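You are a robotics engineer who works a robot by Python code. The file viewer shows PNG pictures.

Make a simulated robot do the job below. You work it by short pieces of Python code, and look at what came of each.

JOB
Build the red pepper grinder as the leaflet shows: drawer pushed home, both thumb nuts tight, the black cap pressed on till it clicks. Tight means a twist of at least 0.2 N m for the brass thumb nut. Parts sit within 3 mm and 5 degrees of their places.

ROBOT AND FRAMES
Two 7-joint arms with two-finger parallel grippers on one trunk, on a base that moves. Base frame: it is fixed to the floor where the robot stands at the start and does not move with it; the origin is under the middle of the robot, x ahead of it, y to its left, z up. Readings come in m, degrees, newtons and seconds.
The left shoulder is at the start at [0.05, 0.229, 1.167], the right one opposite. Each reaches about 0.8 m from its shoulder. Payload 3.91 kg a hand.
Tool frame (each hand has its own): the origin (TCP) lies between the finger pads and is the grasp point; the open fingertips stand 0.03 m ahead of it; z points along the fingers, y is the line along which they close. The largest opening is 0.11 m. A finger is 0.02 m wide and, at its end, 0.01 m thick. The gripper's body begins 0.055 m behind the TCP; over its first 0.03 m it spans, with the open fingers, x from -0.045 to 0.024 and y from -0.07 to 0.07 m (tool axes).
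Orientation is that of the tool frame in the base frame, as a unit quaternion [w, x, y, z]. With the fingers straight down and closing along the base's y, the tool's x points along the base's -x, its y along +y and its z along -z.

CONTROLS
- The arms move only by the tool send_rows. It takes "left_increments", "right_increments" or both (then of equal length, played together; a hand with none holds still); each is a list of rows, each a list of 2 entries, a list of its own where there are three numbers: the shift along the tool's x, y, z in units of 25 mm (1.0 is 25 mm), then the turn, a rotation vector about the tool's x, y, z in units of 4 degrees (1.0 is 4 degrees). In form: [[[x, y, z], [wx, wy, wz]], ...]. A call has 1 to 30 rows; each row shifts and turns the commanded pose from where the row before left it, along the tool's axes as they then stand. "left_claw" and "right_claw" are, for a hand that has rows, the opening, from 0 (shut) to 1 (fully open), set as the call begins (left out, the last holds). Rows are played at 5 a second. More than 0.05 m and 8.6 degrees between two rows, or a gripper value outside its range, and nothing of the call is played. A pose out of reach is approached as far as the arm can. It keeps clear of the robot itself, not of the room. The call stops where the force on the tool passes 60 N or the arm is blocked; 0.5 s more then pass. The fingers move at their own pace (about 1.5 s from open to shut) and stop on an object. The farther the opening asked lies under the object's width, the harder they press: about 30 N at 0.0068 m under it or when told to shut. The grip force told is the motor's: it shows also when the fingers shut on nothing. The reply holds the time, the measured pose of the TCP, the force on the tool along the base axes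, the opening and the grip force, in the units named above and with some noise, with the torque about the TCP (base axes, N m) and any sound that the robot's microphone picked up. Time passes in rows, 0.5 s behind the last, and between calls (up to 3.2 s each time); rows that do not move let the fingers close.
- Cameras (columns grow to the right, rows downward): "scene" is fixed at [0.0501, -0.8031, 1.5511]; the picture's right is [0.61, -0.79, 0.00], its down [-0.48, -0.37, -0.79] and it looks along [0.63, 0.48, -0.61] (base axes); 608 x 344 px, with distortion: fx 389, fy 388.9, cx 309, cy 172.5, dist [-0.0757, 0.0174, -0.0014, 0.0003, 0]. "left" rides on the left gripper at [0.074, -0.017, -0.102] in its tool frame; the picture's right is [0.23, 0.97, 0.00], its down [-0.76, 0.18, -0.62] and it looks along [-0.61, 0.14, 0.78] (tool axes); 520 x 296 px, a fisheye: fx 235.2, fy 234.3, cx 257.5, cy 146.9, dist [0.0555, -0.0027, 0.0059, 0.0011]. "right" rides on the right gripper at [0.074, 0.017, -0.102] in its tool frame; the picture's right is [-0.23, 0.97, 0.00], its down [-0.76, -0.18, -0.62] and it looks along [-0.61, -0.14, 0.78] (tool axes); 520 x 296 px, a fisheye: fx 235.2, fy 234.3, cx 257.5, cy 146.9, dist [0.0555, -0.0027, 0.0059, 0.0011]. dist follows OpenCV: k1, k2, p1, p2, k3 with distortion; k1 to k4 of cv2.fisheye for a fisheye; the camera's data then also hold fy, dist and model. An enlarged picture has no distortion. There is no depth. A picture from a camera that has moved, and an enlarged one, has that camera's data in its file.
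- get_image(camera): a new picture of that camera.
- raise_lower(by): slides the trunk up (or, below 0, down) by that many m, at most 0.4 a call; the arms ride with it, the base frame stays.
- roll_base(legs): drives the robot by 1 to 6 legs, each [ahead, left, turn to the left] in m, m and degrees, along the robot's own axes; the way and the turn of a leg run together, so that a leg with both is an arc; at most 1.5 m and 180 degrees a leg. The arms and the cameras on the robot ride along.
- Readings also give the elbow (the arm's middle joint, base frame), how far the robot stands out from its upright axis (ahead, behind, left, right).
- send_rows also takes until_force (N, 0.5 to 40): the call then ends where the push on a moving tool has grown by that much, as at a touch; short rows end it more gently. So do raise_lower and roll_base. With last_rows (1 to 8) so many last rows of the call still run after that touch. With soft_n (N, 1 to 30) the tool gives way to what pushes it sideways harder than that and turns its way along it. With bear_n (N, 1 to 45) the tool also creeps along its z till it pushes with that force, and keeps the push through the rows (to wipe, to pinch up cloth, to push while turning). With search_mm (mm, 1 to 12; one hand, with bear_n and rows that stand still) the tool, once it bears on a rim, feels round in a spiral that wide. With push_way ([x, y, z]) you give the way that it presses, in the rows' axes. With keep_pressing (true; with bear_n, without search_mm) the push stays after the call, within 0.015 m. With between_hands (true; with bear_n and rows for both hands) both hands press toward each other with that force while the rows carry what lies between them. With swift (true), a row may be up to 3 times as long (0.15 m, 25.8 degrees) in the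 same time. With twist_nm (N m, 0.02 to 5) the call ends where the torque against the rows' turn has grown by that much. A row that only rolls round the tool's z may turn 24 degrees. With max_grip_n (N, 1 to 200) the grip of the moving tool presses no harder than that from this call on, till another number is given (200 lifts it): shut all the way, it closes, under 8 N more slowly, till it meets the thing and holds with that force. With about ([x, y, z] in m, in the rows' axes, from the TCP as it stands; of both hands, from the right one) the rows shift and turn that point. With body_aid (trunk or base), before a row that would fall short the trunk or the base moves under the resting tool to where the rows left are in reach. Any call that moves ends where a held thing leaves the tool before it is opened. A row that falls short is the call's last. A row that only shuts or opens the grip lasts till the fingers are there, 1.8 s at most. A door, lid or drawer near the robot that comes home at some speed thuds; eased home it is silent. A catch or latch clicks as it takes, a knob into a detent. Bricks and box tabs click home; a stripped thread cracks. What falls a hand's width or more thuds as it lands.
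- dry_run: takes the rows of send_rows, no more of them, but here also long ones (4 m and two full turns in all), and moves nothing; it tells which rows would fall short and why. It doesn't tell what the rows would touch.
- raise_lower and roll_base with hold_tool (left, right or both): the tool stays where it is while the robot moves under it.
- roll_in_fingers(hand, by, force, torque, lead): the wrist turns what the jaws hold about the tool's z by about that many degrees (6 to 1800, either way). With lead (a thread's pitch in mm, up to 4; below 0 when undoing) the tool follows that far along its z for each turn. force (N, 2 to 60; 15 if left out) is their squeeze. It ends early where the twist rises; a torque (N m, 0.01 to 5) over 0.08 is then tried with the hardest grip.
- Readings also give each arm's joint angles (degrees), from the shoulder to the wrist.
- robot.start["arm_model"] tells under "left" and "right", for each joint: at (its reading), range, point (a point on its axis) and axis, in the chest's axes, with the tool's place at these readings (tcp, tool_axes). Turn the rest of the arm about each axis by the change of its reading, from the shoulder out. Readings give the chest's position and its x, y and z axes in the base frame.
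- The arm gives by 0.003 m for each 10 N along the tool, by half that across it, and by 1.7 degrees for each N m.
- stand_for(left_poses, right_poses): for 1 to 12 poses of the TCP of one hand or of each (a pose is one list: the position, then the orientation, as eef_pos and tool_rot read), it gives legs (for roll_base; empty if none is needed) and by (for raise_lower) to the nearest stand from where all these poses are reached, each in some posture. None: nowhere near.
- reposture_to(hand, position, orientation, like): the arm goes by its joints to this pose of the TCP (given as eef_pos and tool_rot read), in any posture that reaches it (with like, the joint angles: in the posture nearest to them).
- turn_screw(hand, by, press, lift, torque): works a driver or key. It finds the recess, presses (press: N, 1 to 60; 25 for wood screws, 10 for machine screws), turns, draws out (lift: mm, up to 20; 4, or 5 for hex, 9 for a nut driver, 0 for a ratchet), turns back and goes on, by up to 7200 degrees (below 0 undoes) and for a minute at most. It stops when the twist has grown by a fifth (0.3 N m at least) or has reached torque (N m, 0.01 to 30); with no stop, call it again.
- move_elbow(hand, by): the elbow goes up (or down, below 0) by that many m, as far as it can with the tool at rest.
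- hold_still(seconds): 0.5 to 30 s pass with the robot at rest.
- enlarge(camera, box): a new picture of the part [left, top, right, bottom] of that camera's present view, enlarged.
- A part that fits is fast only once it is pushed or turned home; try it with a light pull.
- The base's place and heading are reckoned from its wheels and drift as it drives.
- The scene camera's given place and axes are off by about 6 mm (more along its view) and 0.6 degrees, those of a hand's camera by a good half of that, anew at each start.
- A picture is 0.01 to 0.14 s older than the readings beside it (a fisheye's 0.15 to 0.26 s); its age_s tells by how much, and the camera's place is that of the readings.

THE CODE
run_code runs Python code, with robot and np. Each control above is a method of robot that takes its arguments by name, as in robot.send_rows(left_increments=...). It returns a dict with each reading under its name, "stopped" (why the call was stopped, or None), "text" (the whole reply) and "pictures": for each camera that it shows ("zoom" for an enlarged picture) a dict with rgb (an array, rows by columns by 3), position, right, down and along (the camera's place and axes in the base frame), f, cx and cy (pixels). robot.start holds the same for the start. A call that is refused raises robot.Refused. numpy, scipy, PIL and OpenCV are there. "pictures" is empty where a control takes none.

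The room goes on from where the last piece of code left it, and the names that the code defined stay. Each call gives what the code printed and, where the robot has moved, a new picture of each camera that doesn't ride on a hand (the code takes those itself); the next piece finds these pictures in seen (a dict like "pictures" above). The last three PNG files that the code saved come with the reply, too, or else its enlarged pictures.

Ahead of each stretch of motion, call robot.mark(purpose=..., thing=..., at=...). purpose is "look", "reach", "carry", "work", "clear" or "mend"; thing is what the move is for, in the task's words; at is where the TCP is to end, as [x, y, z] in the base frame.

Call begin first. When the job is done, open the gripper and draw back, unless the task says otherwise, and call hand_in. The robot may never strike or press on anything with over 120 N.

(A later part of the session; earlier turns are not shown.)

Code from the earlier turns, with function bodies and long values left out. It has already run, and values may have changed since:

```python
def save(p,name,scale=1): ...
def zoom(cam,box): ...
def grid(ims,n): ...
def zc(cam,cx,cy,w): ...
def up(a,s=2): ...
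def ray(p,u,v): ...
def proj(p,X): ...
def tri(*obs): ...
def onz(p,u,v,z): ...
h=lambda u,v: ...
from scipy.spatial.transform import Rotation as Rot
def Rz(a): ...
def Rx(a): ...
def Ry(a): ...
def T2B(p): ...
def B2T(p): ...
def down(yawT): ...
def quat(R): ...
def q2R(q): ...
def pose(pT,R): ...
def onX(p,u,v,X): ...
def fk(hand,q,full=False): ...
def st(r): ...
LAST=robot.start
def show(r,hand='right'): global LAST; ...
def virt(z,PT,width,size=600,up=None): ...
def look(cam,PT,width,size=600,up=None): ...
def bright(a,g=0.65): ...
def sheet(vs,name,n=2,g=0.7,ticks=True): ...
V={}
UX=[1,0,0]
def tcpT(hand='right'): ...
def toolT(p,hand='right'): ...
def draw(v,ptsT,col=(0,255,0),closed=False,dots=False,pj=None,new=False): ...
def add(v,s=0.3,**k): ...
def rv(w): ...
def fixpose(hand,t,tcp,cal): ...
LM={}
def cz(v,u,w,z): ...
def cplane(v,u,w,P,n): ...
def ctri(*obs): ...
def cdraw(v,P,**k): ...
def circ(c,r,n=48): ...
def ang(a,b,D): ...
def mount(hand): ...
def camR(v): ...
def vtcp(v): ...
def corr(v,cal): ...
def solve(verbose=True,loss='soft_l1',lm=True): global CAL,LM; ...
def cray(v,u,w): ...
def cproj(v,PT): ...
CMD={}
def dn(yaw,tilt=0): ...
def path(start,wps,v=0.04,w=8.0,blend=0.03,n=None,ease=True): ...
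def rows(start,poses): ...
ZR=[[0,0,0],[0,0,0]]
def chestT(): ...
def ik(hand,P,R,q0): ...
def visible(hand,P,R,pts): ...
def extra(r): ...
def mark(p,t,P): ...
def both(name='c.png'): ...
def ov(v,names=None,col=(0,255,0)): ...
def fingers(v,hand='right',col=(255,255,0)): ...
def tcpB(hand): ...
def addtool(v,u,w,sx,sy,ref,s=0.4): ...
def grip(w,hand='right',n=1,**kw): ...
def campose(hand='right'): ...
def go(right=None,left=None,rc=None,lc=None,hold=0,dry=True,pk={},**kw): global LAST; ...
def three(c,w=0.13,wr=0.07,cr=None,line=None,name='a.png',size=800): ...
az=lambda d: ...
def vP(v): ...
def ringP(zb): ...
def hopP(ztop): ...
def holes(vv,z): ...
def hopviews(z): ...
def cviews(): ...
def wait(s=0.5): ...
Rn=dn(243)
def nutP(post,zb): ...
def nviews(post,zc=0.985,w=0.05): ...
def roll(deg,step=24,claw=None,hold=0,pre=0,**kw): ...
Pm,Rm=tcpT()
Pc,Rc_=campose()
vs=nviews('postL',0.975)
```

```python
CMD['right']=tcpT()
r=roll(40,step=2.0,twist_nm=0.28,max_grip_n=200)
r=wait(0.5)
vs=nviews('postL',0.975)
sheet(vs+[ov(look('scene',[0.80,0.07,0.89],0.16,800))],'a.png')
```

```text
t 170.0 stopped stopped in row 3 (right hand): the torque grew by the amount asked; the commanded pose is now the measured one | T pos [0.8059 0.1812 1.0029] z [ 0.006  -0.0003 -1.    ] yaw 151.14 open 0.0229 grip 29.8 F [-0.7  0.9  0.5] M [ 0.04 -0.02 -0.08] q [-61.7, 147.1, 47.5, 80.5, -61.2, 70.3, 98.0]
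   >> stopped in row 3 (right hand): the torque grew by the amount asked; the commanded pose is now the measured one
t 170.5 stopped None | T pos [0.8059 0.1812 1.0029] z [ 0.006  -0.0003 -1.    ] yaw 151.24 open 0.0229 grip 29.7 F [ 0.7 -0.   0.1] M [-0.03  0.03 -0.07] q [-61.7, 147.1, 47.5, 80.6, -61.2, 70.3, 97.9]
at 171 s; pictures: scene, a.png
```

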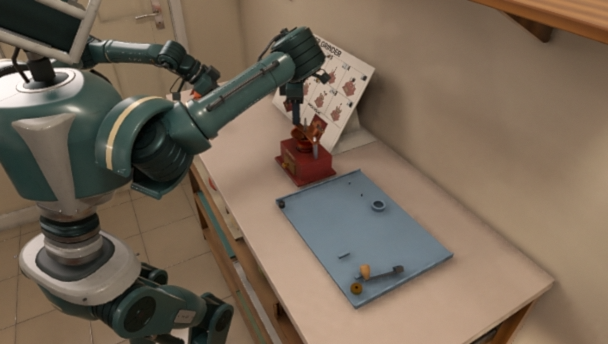

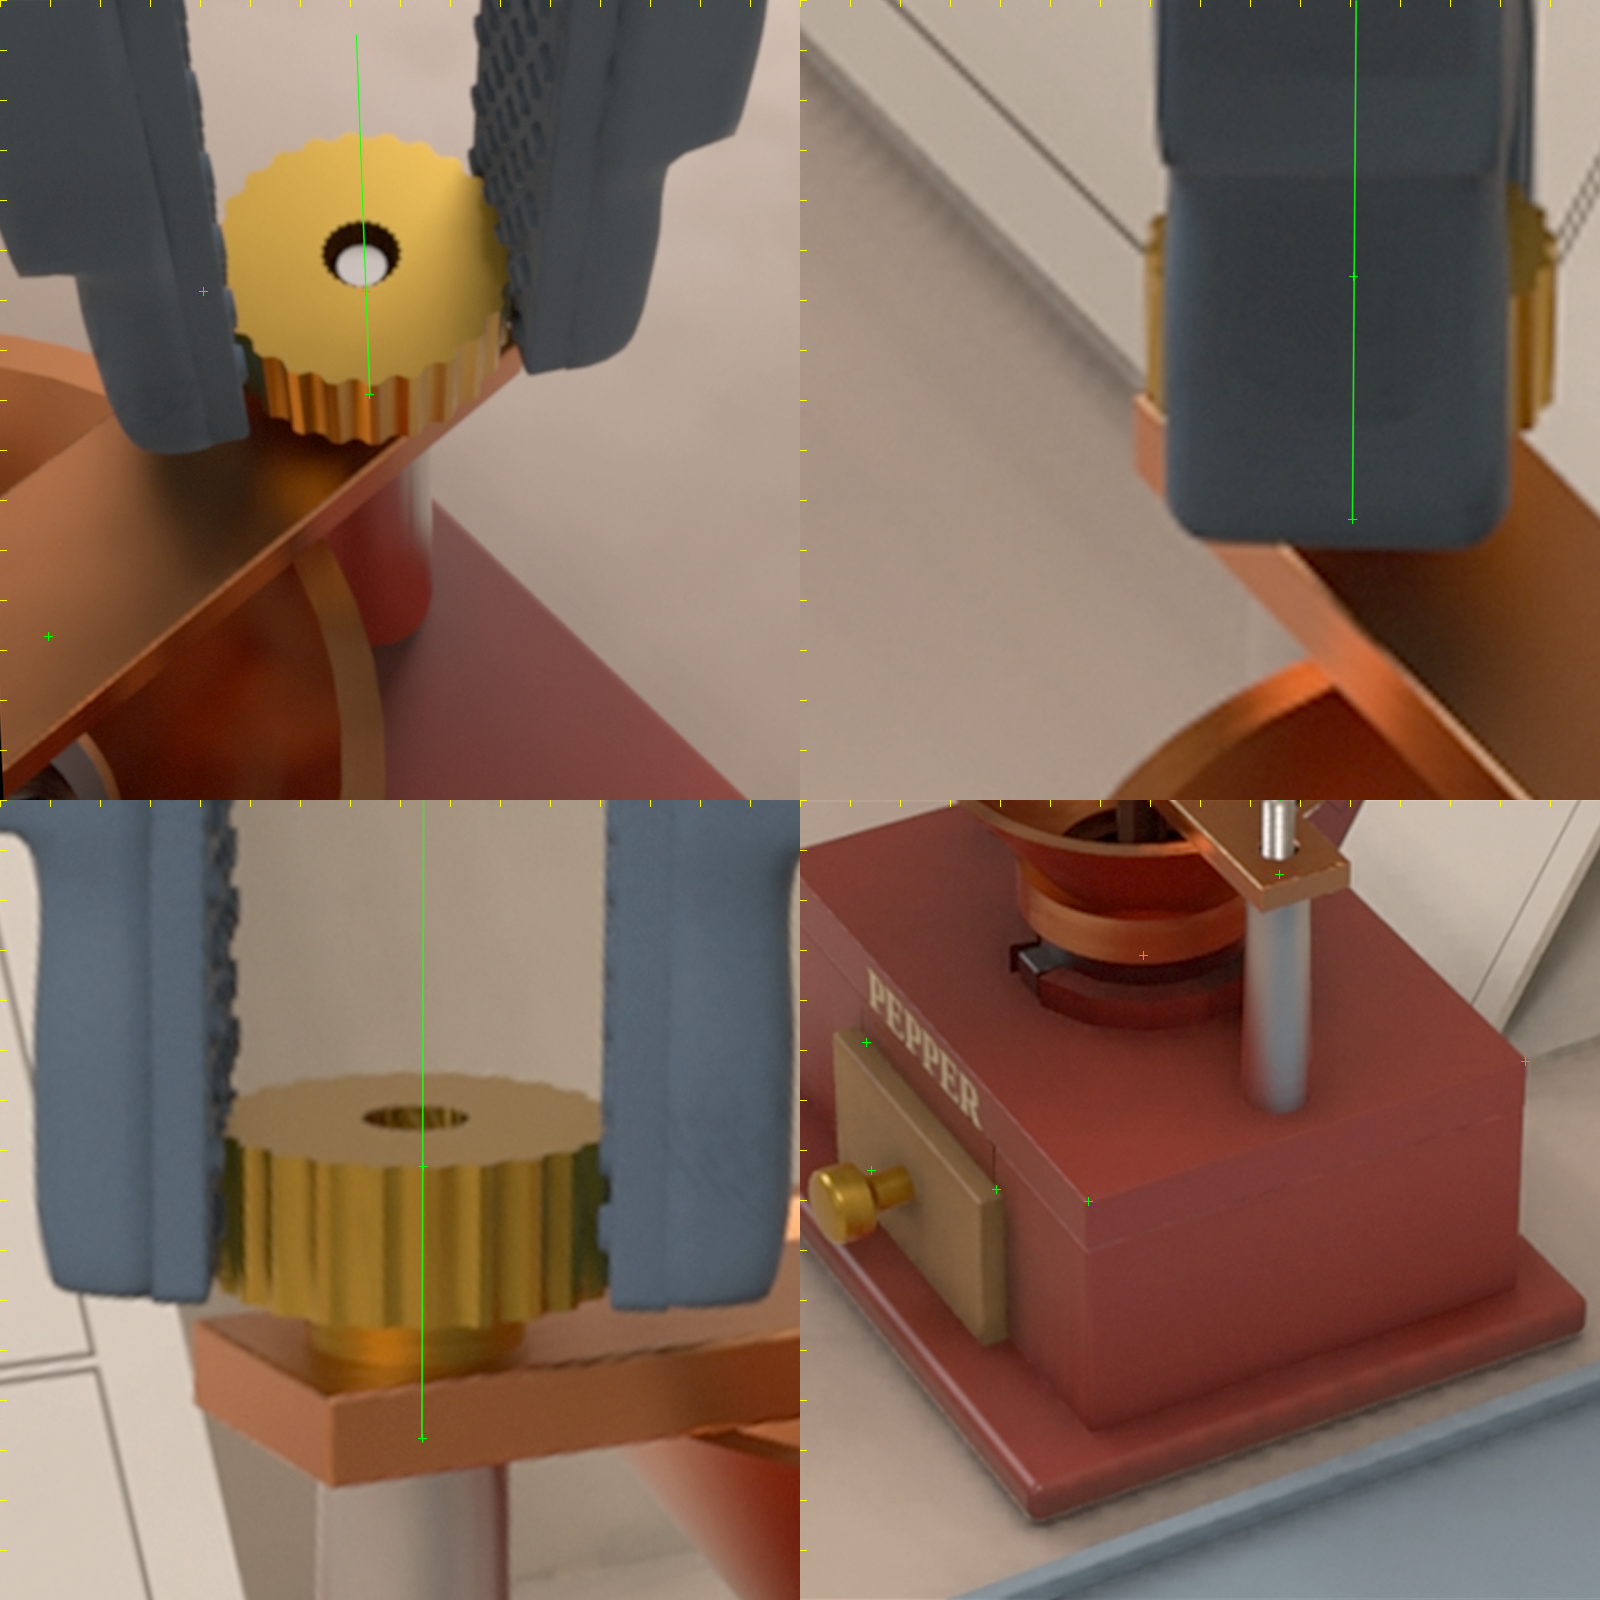

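```python
for k in range(6):
    r=roll(1.0,hold=1)
    if B2T(r['right_ft_torque'])[2]>=0.27: break
vs=nviews('postL',0.975)
```

```text
t 171.0 stopped None | T pos [0.8059 0.1812 1.0029] z [ 0.006  -0.0003 -1.    ] yaw 151.24 open 0.0229 grip 29.3 F [-0.  -0.7  0.3] M [-0.01  0.03  0.24] q [-61.7, 147.1, 47.5, 80.6, -61.2, 70.3, 98.0]
t 171.9 stopped None | T pos [0.8058 0.1813 1.003 ] z [ 0.006  -0.0003 -1.    ] yaw 149.96 open 0.0229 grip 29.7 F [-0.6  0.5  0.3] M [-0.02  0.1   0.23] q [-62.5, 146.6, 48.9, 80.5, -62.3, 71.2, 99.6]
t 172.4 stopped None | T pos [0.8058 0.1813 1.003 ] z [ 0.004  -0.0002 -1.    ] yaw 149.34 open 0.0228 grip 29.1 F [-0.4  0.9  0.6] M [-0.    0.01  0.37] q [-62.4, 146.7, 48.9, 80.5, -62.1, 71.2, 100.1]
at 172 s; pictures: scene, a.png
```

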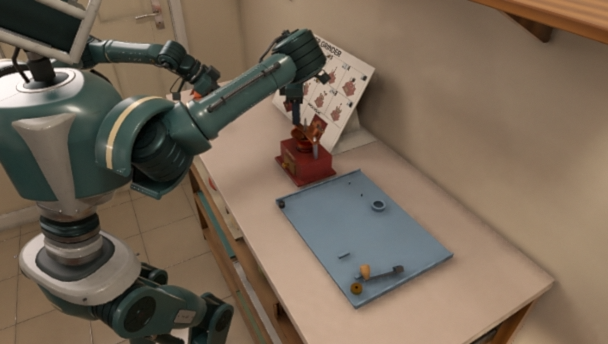

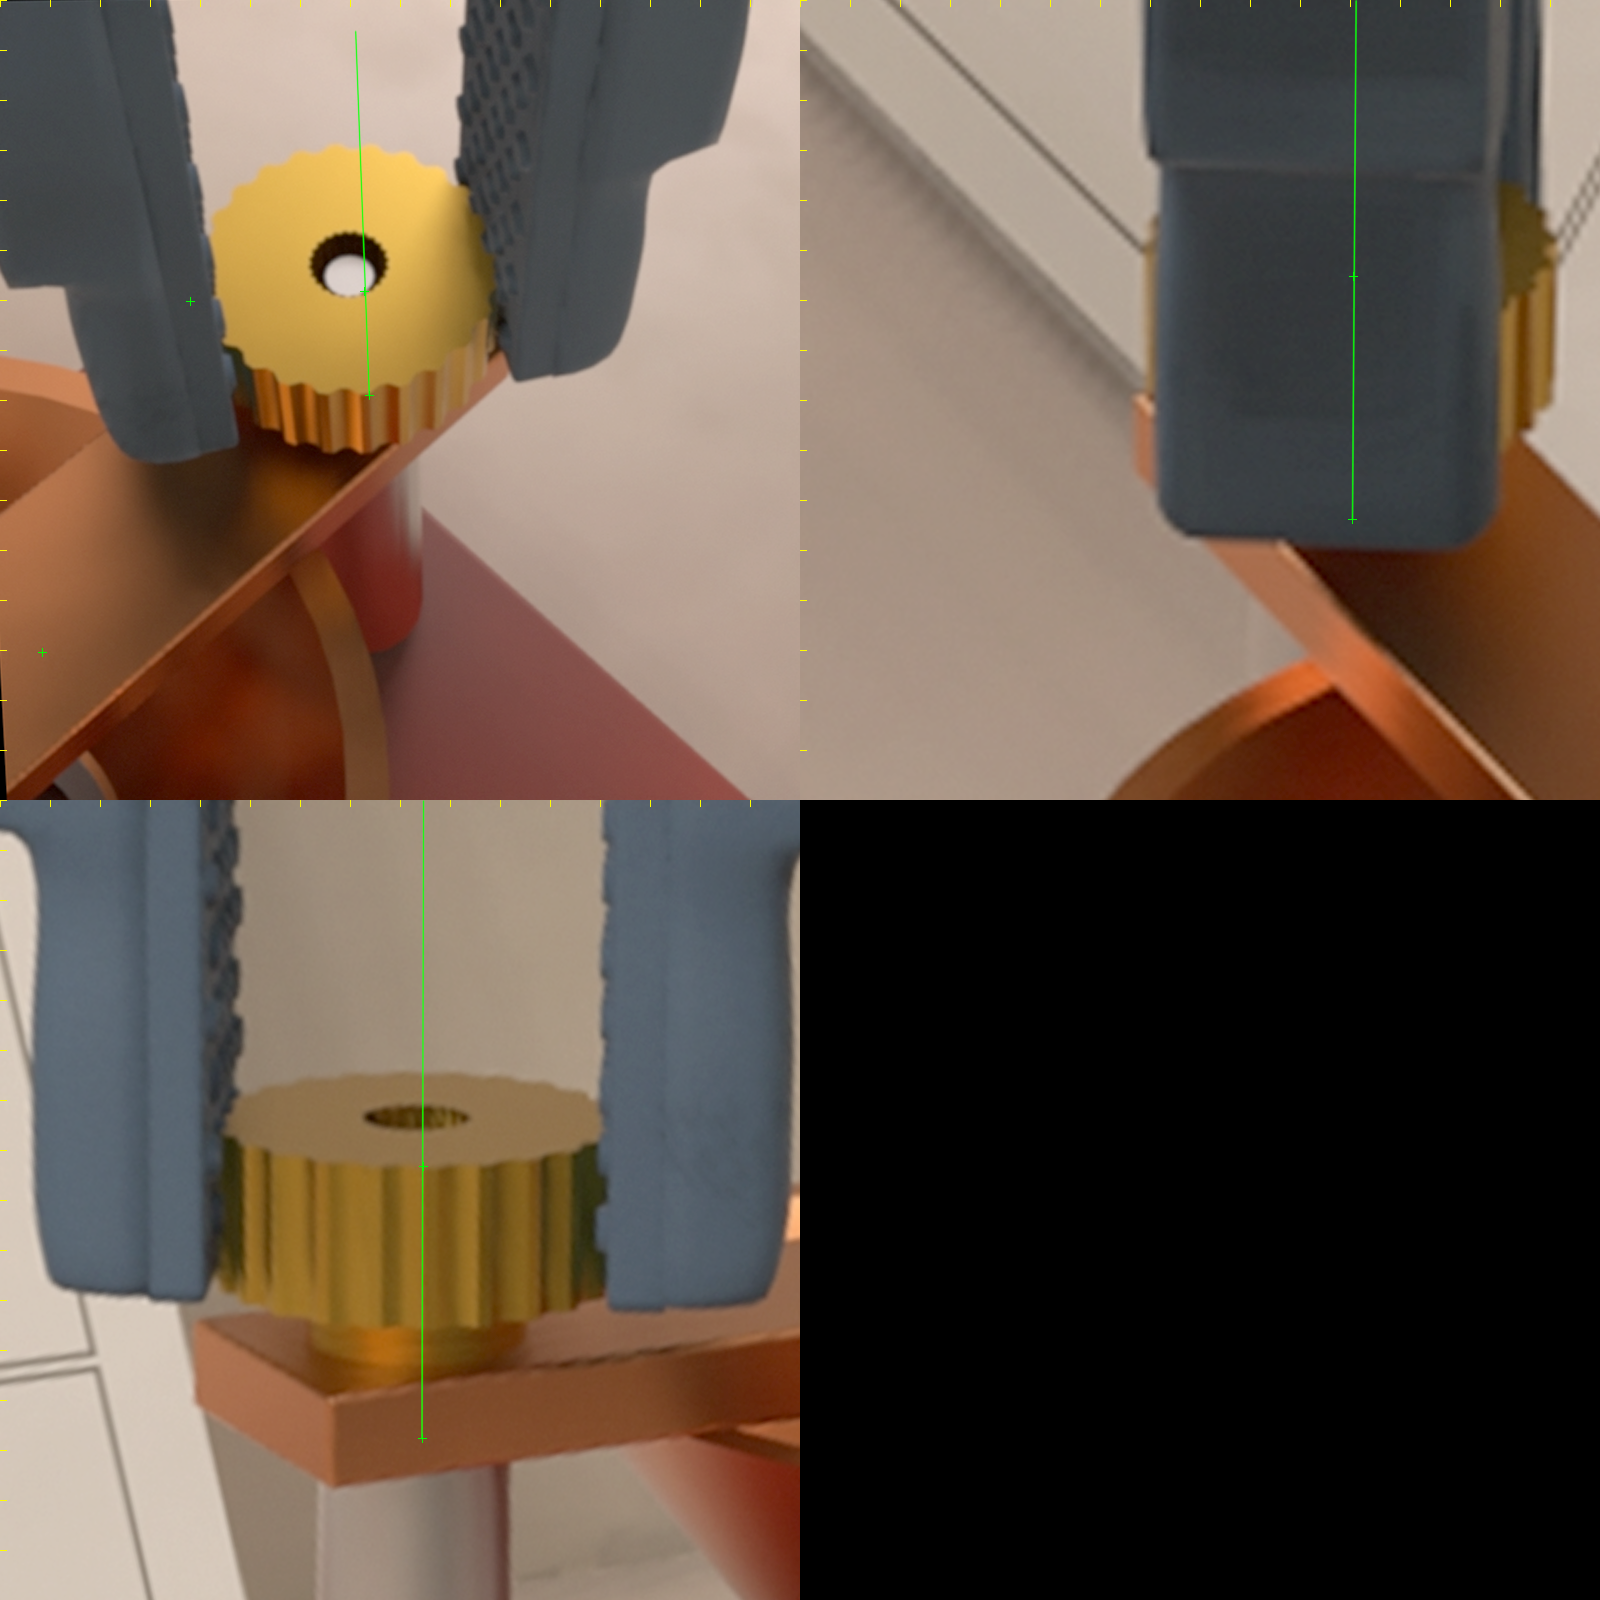

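```python
c=V['s16crank']
N1=cz(c,131,409,0.8605);print('nut1',N1)
print('arm end',cz(c,195,338,0.856),'block',cz(c,97,321,0.853),cz(c,115,332,0.853),'rim',cz(c,146,556,0.852),cz(c,590,175,0.852),'hub',cz(c,455,185,0.858),'knob',cz(c,160,215,0.872))
print('tray front edge',cz(c,2,442,0.847),cz(c,140,562,0.847))
V['s17']=ov(look('scene',[0.745,-0.315,0.858],0.14,1000));sheet([V['s17']],'a.png',1)
both()
```

```text
nut1 [ 0.6915 -0.3255  0.8605]
arm end [ 0.7198 -0.3179  0.856 ] block [ 0.7073 -0.2953  0.853 ] [ 0.7082 -0.301   0.853 ] rim [ 0.6688 -0.3552  0.852 ] [ 0.8318 -0.348   0.852 ] hub [ 0.8004 -0.3294  0.858 ] knob [ 0.7318 -0.2928  0.872 ]
tray front edge [ 0.6682 -0.3033  0.847 ] [ 0.6688 -0.3529  0.847 ]
at 172 s; pictures: a.png, c.png
```

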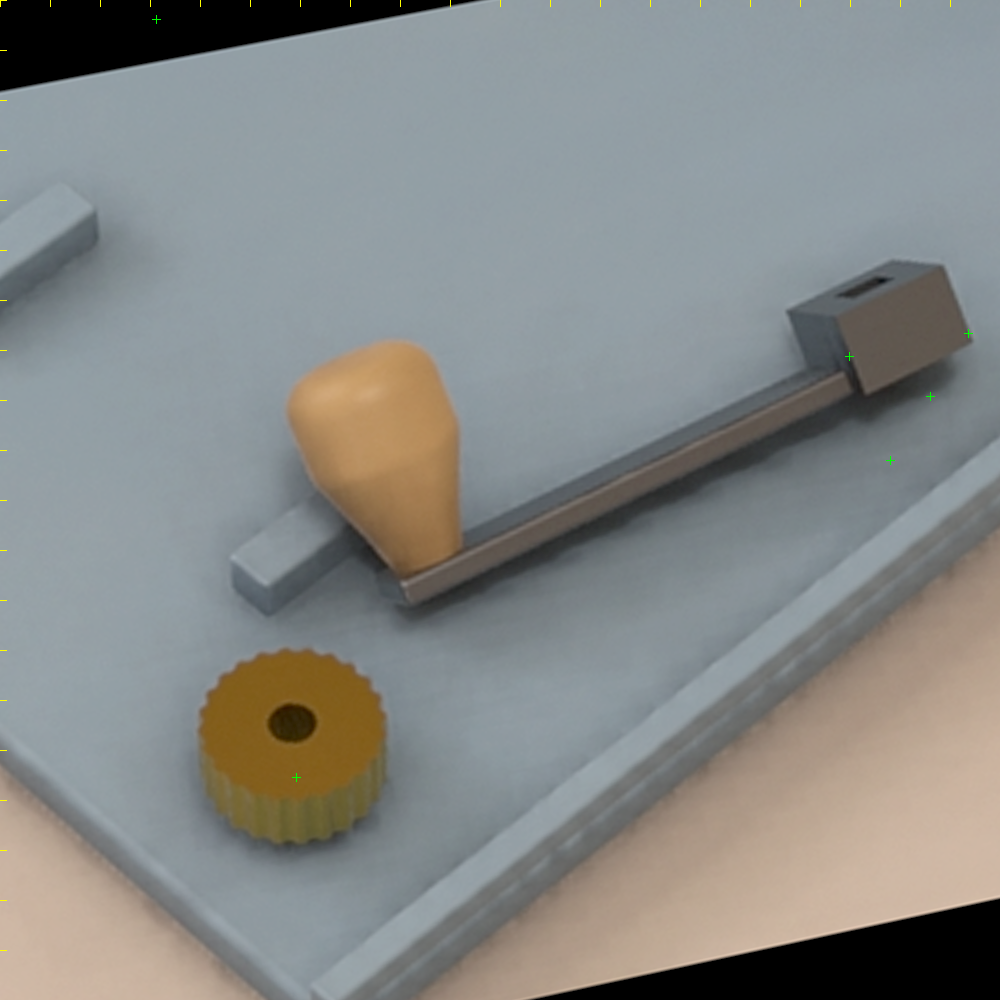

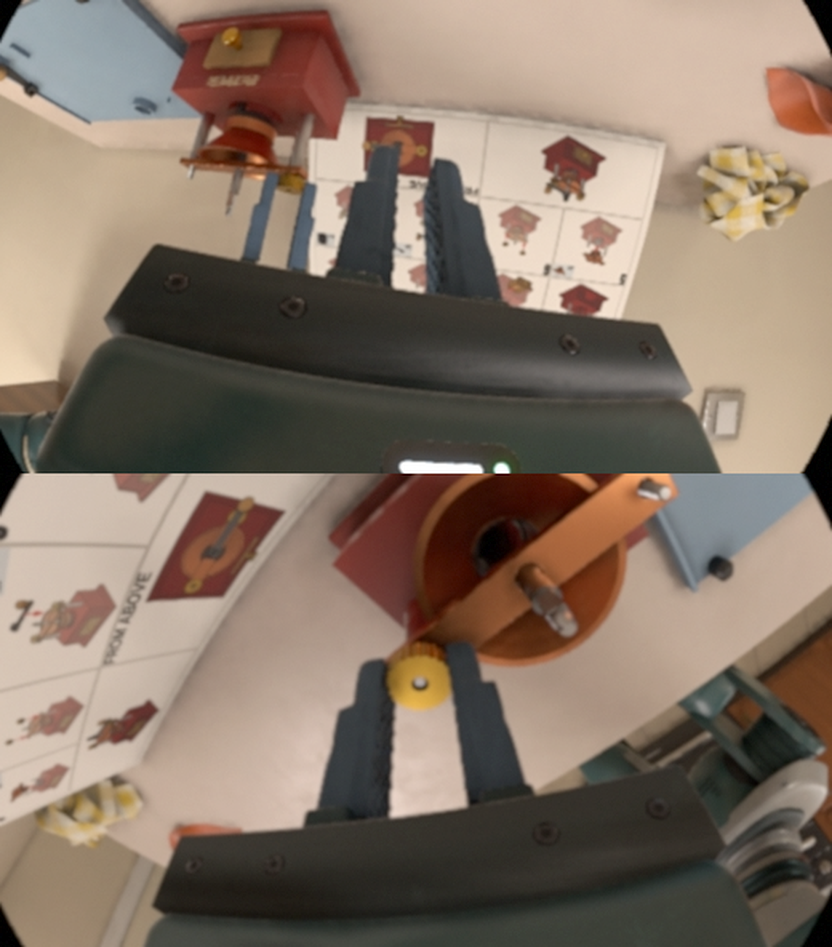

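```python
P0,Rc0=CMD['right']
mark('clear','thumb nut',P0+[0,0,0.06])
r=grip(0.035)
Rn1=dn(248);Gn=np.array([N1[0]-0.0012,N1[1],0.8822])
mark('reach','thumb nut',Gn)
r=go(right=[(P0+[0,0,0.07],dn(152)),([0.72,-0.15,1.04],dn(222)),(Gn+[0,0,0.07],Rn1),(Gn+[0,0,0.014],Rn1)],pk=dict(v=0.04,blend=0.025),hold=3)
print('elbow',B2T(LAST['right_elbow']))
V['r18']=a=look('right',N1,0.08,800);fingers(a);cdraw(a,[N1],dots=True)
V['s18']=b=look('scene',N1,0.08,800);fingers(b);cdraw(b,[N1],dots=True)
V['r18c']=look('right',[0.765,-0.315,0.858],0.11,800,up=UX)
V['r18h']=look('right',[0.80,-0.325,0.858],0.04,800)
sheet([a,b,V['r18c'],V['r18h']],'a.png')
```

```text
t 173.8 stopped None | T pos [0.8052 0.1812 1.003 ] z [ 0.004  -0.0003 -1.    ] yaw 148.47 open 0.0349 grip 0.0 F [-0.2 -0.2  0.5] M [-0.05 -0.   -0.01] q [-62.3, 146.7, 48.7, 80.7, -62.1, 70.9, 101.0]
t 178.0 stopped None | T pos [ 0.6934 -0.326   0.895 ] z [ 0.0014 -0.0014 -1.    ] yaw -111.63 open 0.0349 grip 0.1 F [-0.3  0.3  0.5] M [ 0.02  0.02 -0.01] q [-51.6, 44.2, 64.8, 109.3, -114.2, 101.6, -56.0]
   rows 18 err mm [ 3.  -0.4 -1.2] deg [-0.08 -0.08  0.37] chest z 1.1693
   cam-tcp [ 0.6943 -0.3254  0.8937] vs cmd [ 3.9  0.1 -2.5] [ 0.08 -0.05  0.24]
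elbow [ 0.4009 -0.3727  1.0333]
at 178 s; pictures: scene, a.png
```

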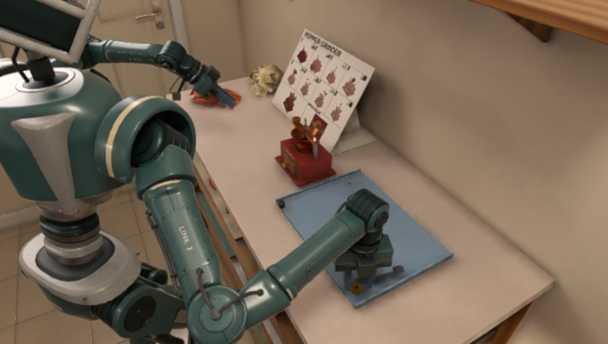

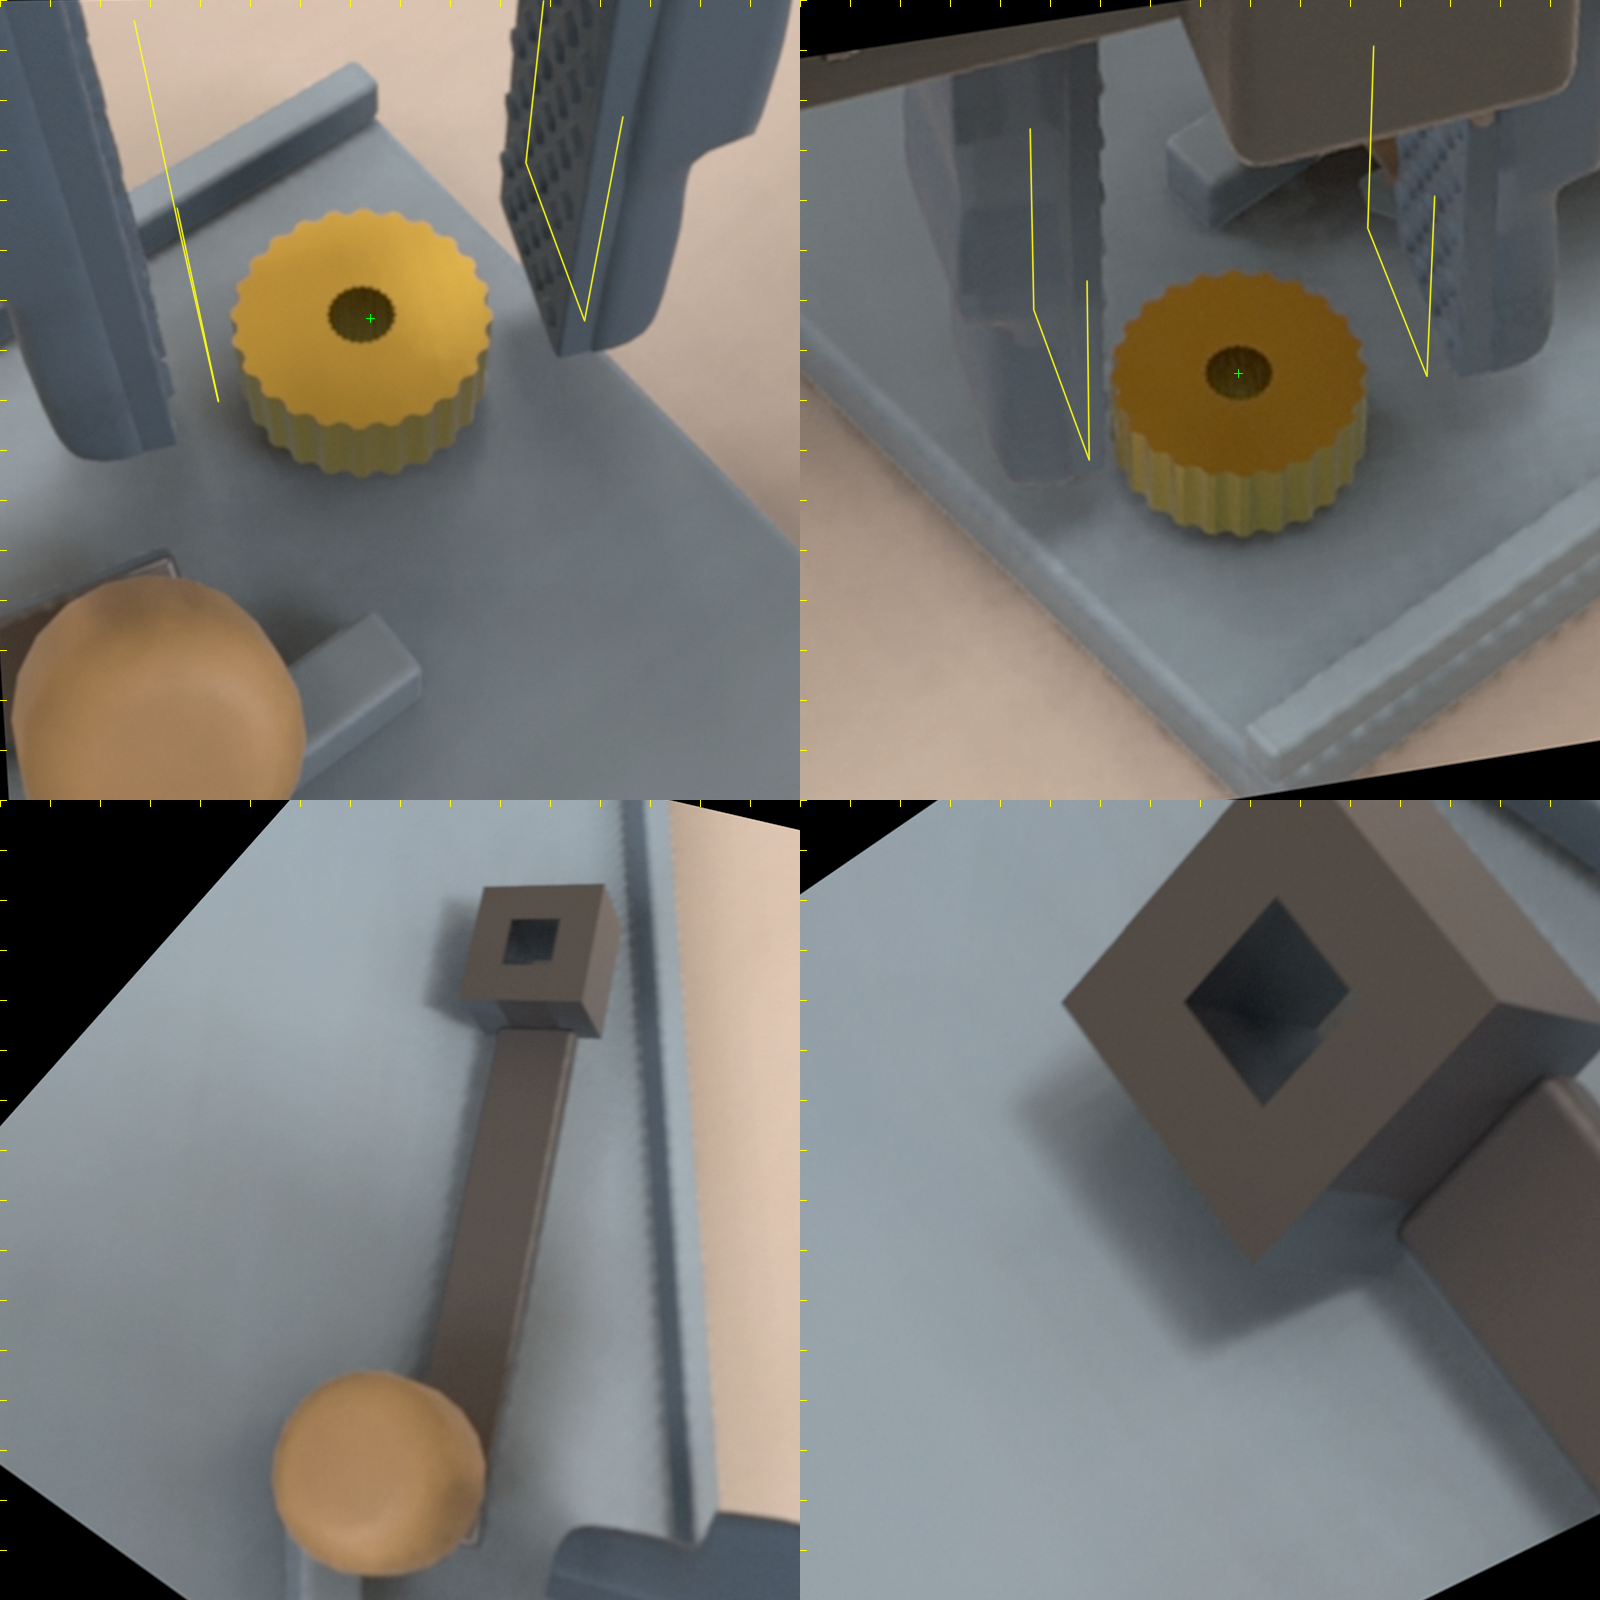

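```python
def resync(k=0.8):
    Pm,Rm=tcpT();Pc,Rc_=campose();P,R=CMD['right']
    Rmm=Rot.from_matrix([Rm,Rc_]).mean().as_matrix()
    CMD['right']=(P+k*((Pm+Pc)/2-P),rv(k*Rot.from_matrix(Rmm@R.T).as_rotvec())@R)
resync()
print(ctri((V['r18'],362,314.5),(V['s18'],438,373)))
rel=cz(V['r18'],362,314.5,0.8600)-vP(V['r18']);print(rel)
Gn2=CMD['right'][0]+[rel[0],rel[1],0];Gn2[2]=0.8815
r=go(right=[(Gn2+[0,0,0.008],Rn1),(Gn2,Rn1)],pk=dict(v=0.007))
r=grip(0,n=2)
V['s19']=look('scene',N1,0.06,800)
r=go(right=[(Gn2+[0,0,0.015],Rn1)],pk=dict(v=0.008))
V['s19b']=look('scene',N1+[0.03,0,0],0.14,800)
def nutP(post,zb): return np.array([LM[post][0],LM[post][1],zb+(0.8815-0.847)])
mark('carry','thumb nut',nutP('postR',0.97))
r=go(right=[(Gn2+[0,0,0.07],Rn1),(nutP('postR',1.02)+[-0.02,-0.08,0],Rn),(nutP('postR',1.01),Rn),(nutP('postR',0.984),Rn)],pk=dict(v=0.026,blend=0.02),hold=5)
vs=nviews('postR');sheet(vs+[V['s19b']],'a.png')
```

```text
cam-tcp [ 0.6943 -0.3254  0.8937] vs cmd [ 3.9  0.1 -2.5] [ 0.08 -0.05  0.24]
(array([ 0.6917, -0.3259,  0.8608]), [0.39, 0.39])
[-0.0025 -0.0012 -0.0337]
t 178.9 stopped None | T pos [ 0.6899 -0.3275  0.8818] z [ 0.     -0.0028 -1.    ] yaw -111.63 open 0.0349 grip 0.1 F [ 0.6 -0.5  0.3] M [-0.02  0.    0.  ] q [-51.7, 43.3, 63.2, 108.9, -115.2, 99.8, -56.5]
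   rows 3 err mm [-0.7 -0.7  0.3] deg [-0.16 -0.    0.37] chest z 1.1693
   cam-tcp [ 0.692  -0.3268  0.8825] vs cmd [1.4 0.  1. ] [-0.07 -0.1   0.34]
t 179.9 stopped None | T pos [ 0.6899 -0.3276  0.8817] z [ 0.     -0.0028 -1.    ] yaw -111.63 open 0.0229 grip 29.2 F [ 0.1  0.6 -0.5] M [0.01 0.03 0.01] q [-51.7, 43.3, 63.2, 108.9, -115.2, 99.8, -56.5]
t 181.0 stopped None | T pos [ 0.6924 -0.3261  0.8975] z [ 0.     -0.0028 -1.    ] yaw -111.63 open 0.0229 grip 30.7 F [ 0.   0.7 -0.5] M [-0.04  0.01  0.05] q [-52.0, 44.1, 65.4, 109.6, -113.9, 101.9, -55.9]
   rows 3 err mm [1.7 0.7 1. ] deg [-0.16 -0.    0.37] chest z 1.1693
   cam-tcp [ 0.6921 -0.3261  0.8964] vs cmd [ 1.5  0.7 -0.1] [ 0.02 -0.06  0.34]
t 186.2 stopped None | T pos [0.8052 0.0681 1.0177] z [ 0.  0. -1.] yaw -116.88 open 0.0229 grip 30.4 F [-0.1  0.2  0. ] M [ 0.02 -0.    0.02] q [-52.9, 126.9, 45.2, 95.3, -69.5, 75.4, 3.2]
   rows 21 err mm [-2.3 -1.3 -0.8] deg [0.   0.   0.12] chest z 1.1687
   cam-tcp [0.8072 0.0671 1.018 ] vs cmd [-0.3 -2.3 -0.5] [-0.04 -0.11  0.15]
at 186 s; pictures: scene, a.png
```

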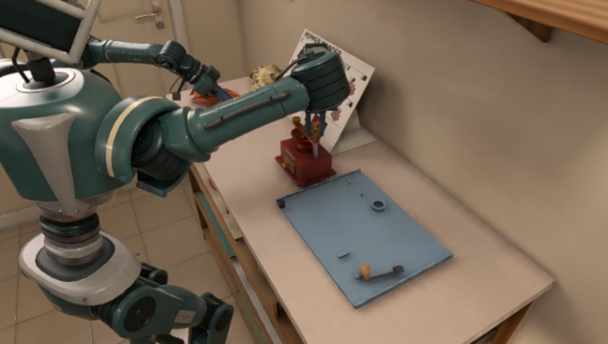

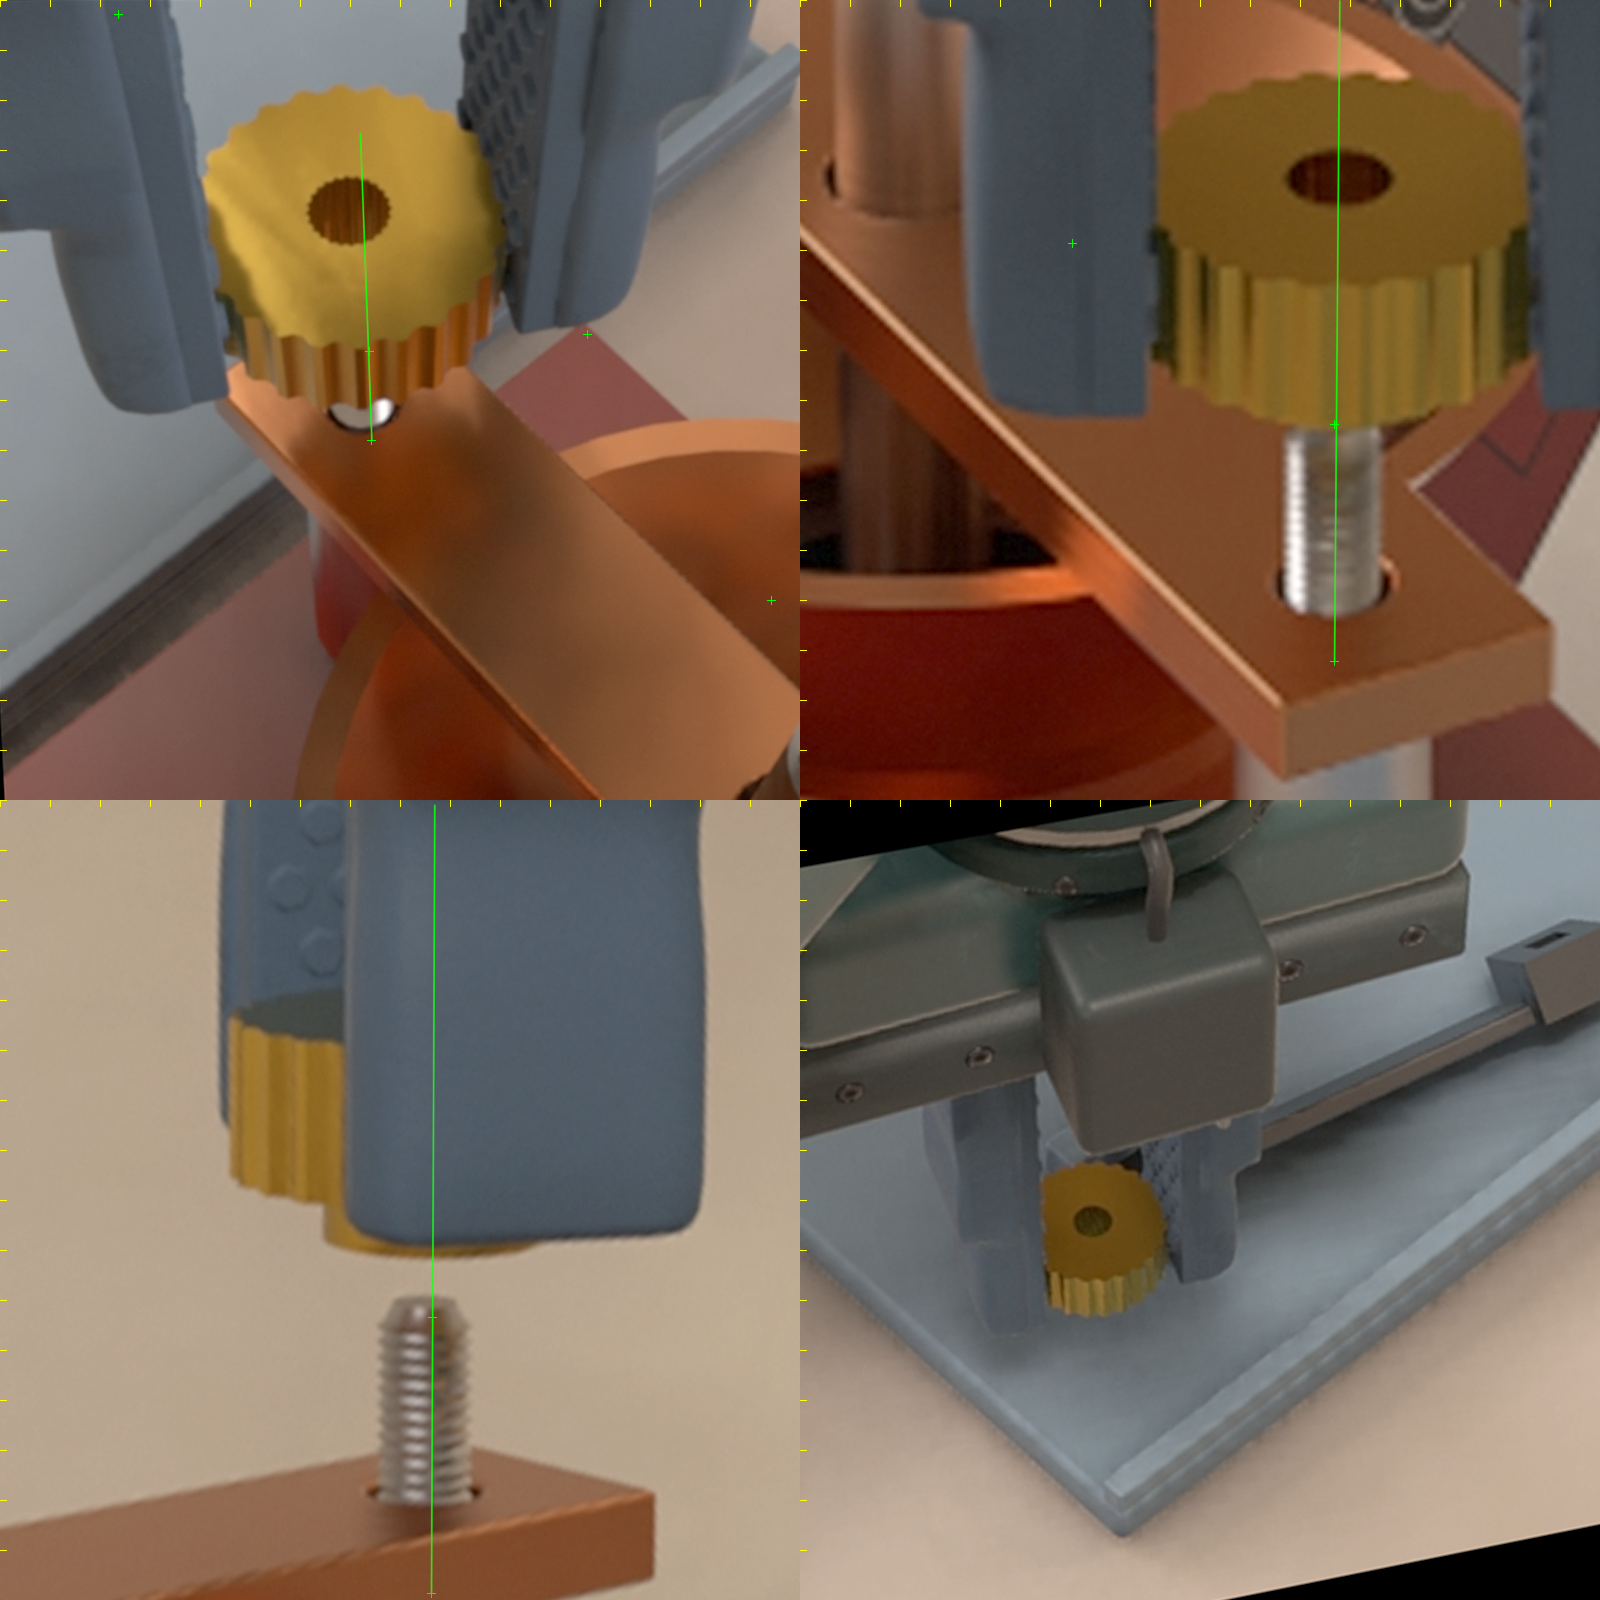

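```python
P1=CMD['right'][0]+[0.0001,0.0005,0]
r=go(right=[(P1+[0,0,-0.001],Rn),(P1+[0,0,-0.018],Rn)],pk=dict(v=0.0012,blend=0.0002),until_force=5)
r=wait(0.5)
vs=nviews('postR',0.978)
```

```text
t 190.0 stopped stopped in row 16 (right hand): the force on the tool changed by as much as was asked; the commanded pose now lies on the row's line, as far along as the tool got | T pos [0.8068 0.0684 1.0051] z [-0.0001 -0.0028 -1.    ] yaw -116.88 open 0.0229 grip 29.9 F [-0.9 -2.2 -0.9] M [-0.03 -0.01  0.  ] q [-51.7, 128.9, 40.6, 95.2, -67.6, 71.7, 2.5]
   rows 17 err mm [-0.8 -1.5  4.6] deg [-0.16  0.    0.12] chest z 1.1671
   cam-tcp [0.8051 0.0693 1.0049] vs cmd [-2.5 -0.6 -0.2] [-0.02 -0.01  0.06]
   >> stopped in row 16 (right hand): the force on the tool changed by as much as was asked; the commanded pose now lies on the row's line, as far along as the tool got
t 190.5 stopped None | T pos [0.8068 0.0684 1.0051] z [-0.0001 -0.0028 -1.    ] yaw -116.88 open 0.0229 grip 29.9 F [-1.4 -2.3  1.2] M [-0.03 -0.   -0.03] q [-51.7, 128.9, 40.6, 95.3, -67.6, 71.7, 2.5]
at 190 s; pictures: scene, a.png
```

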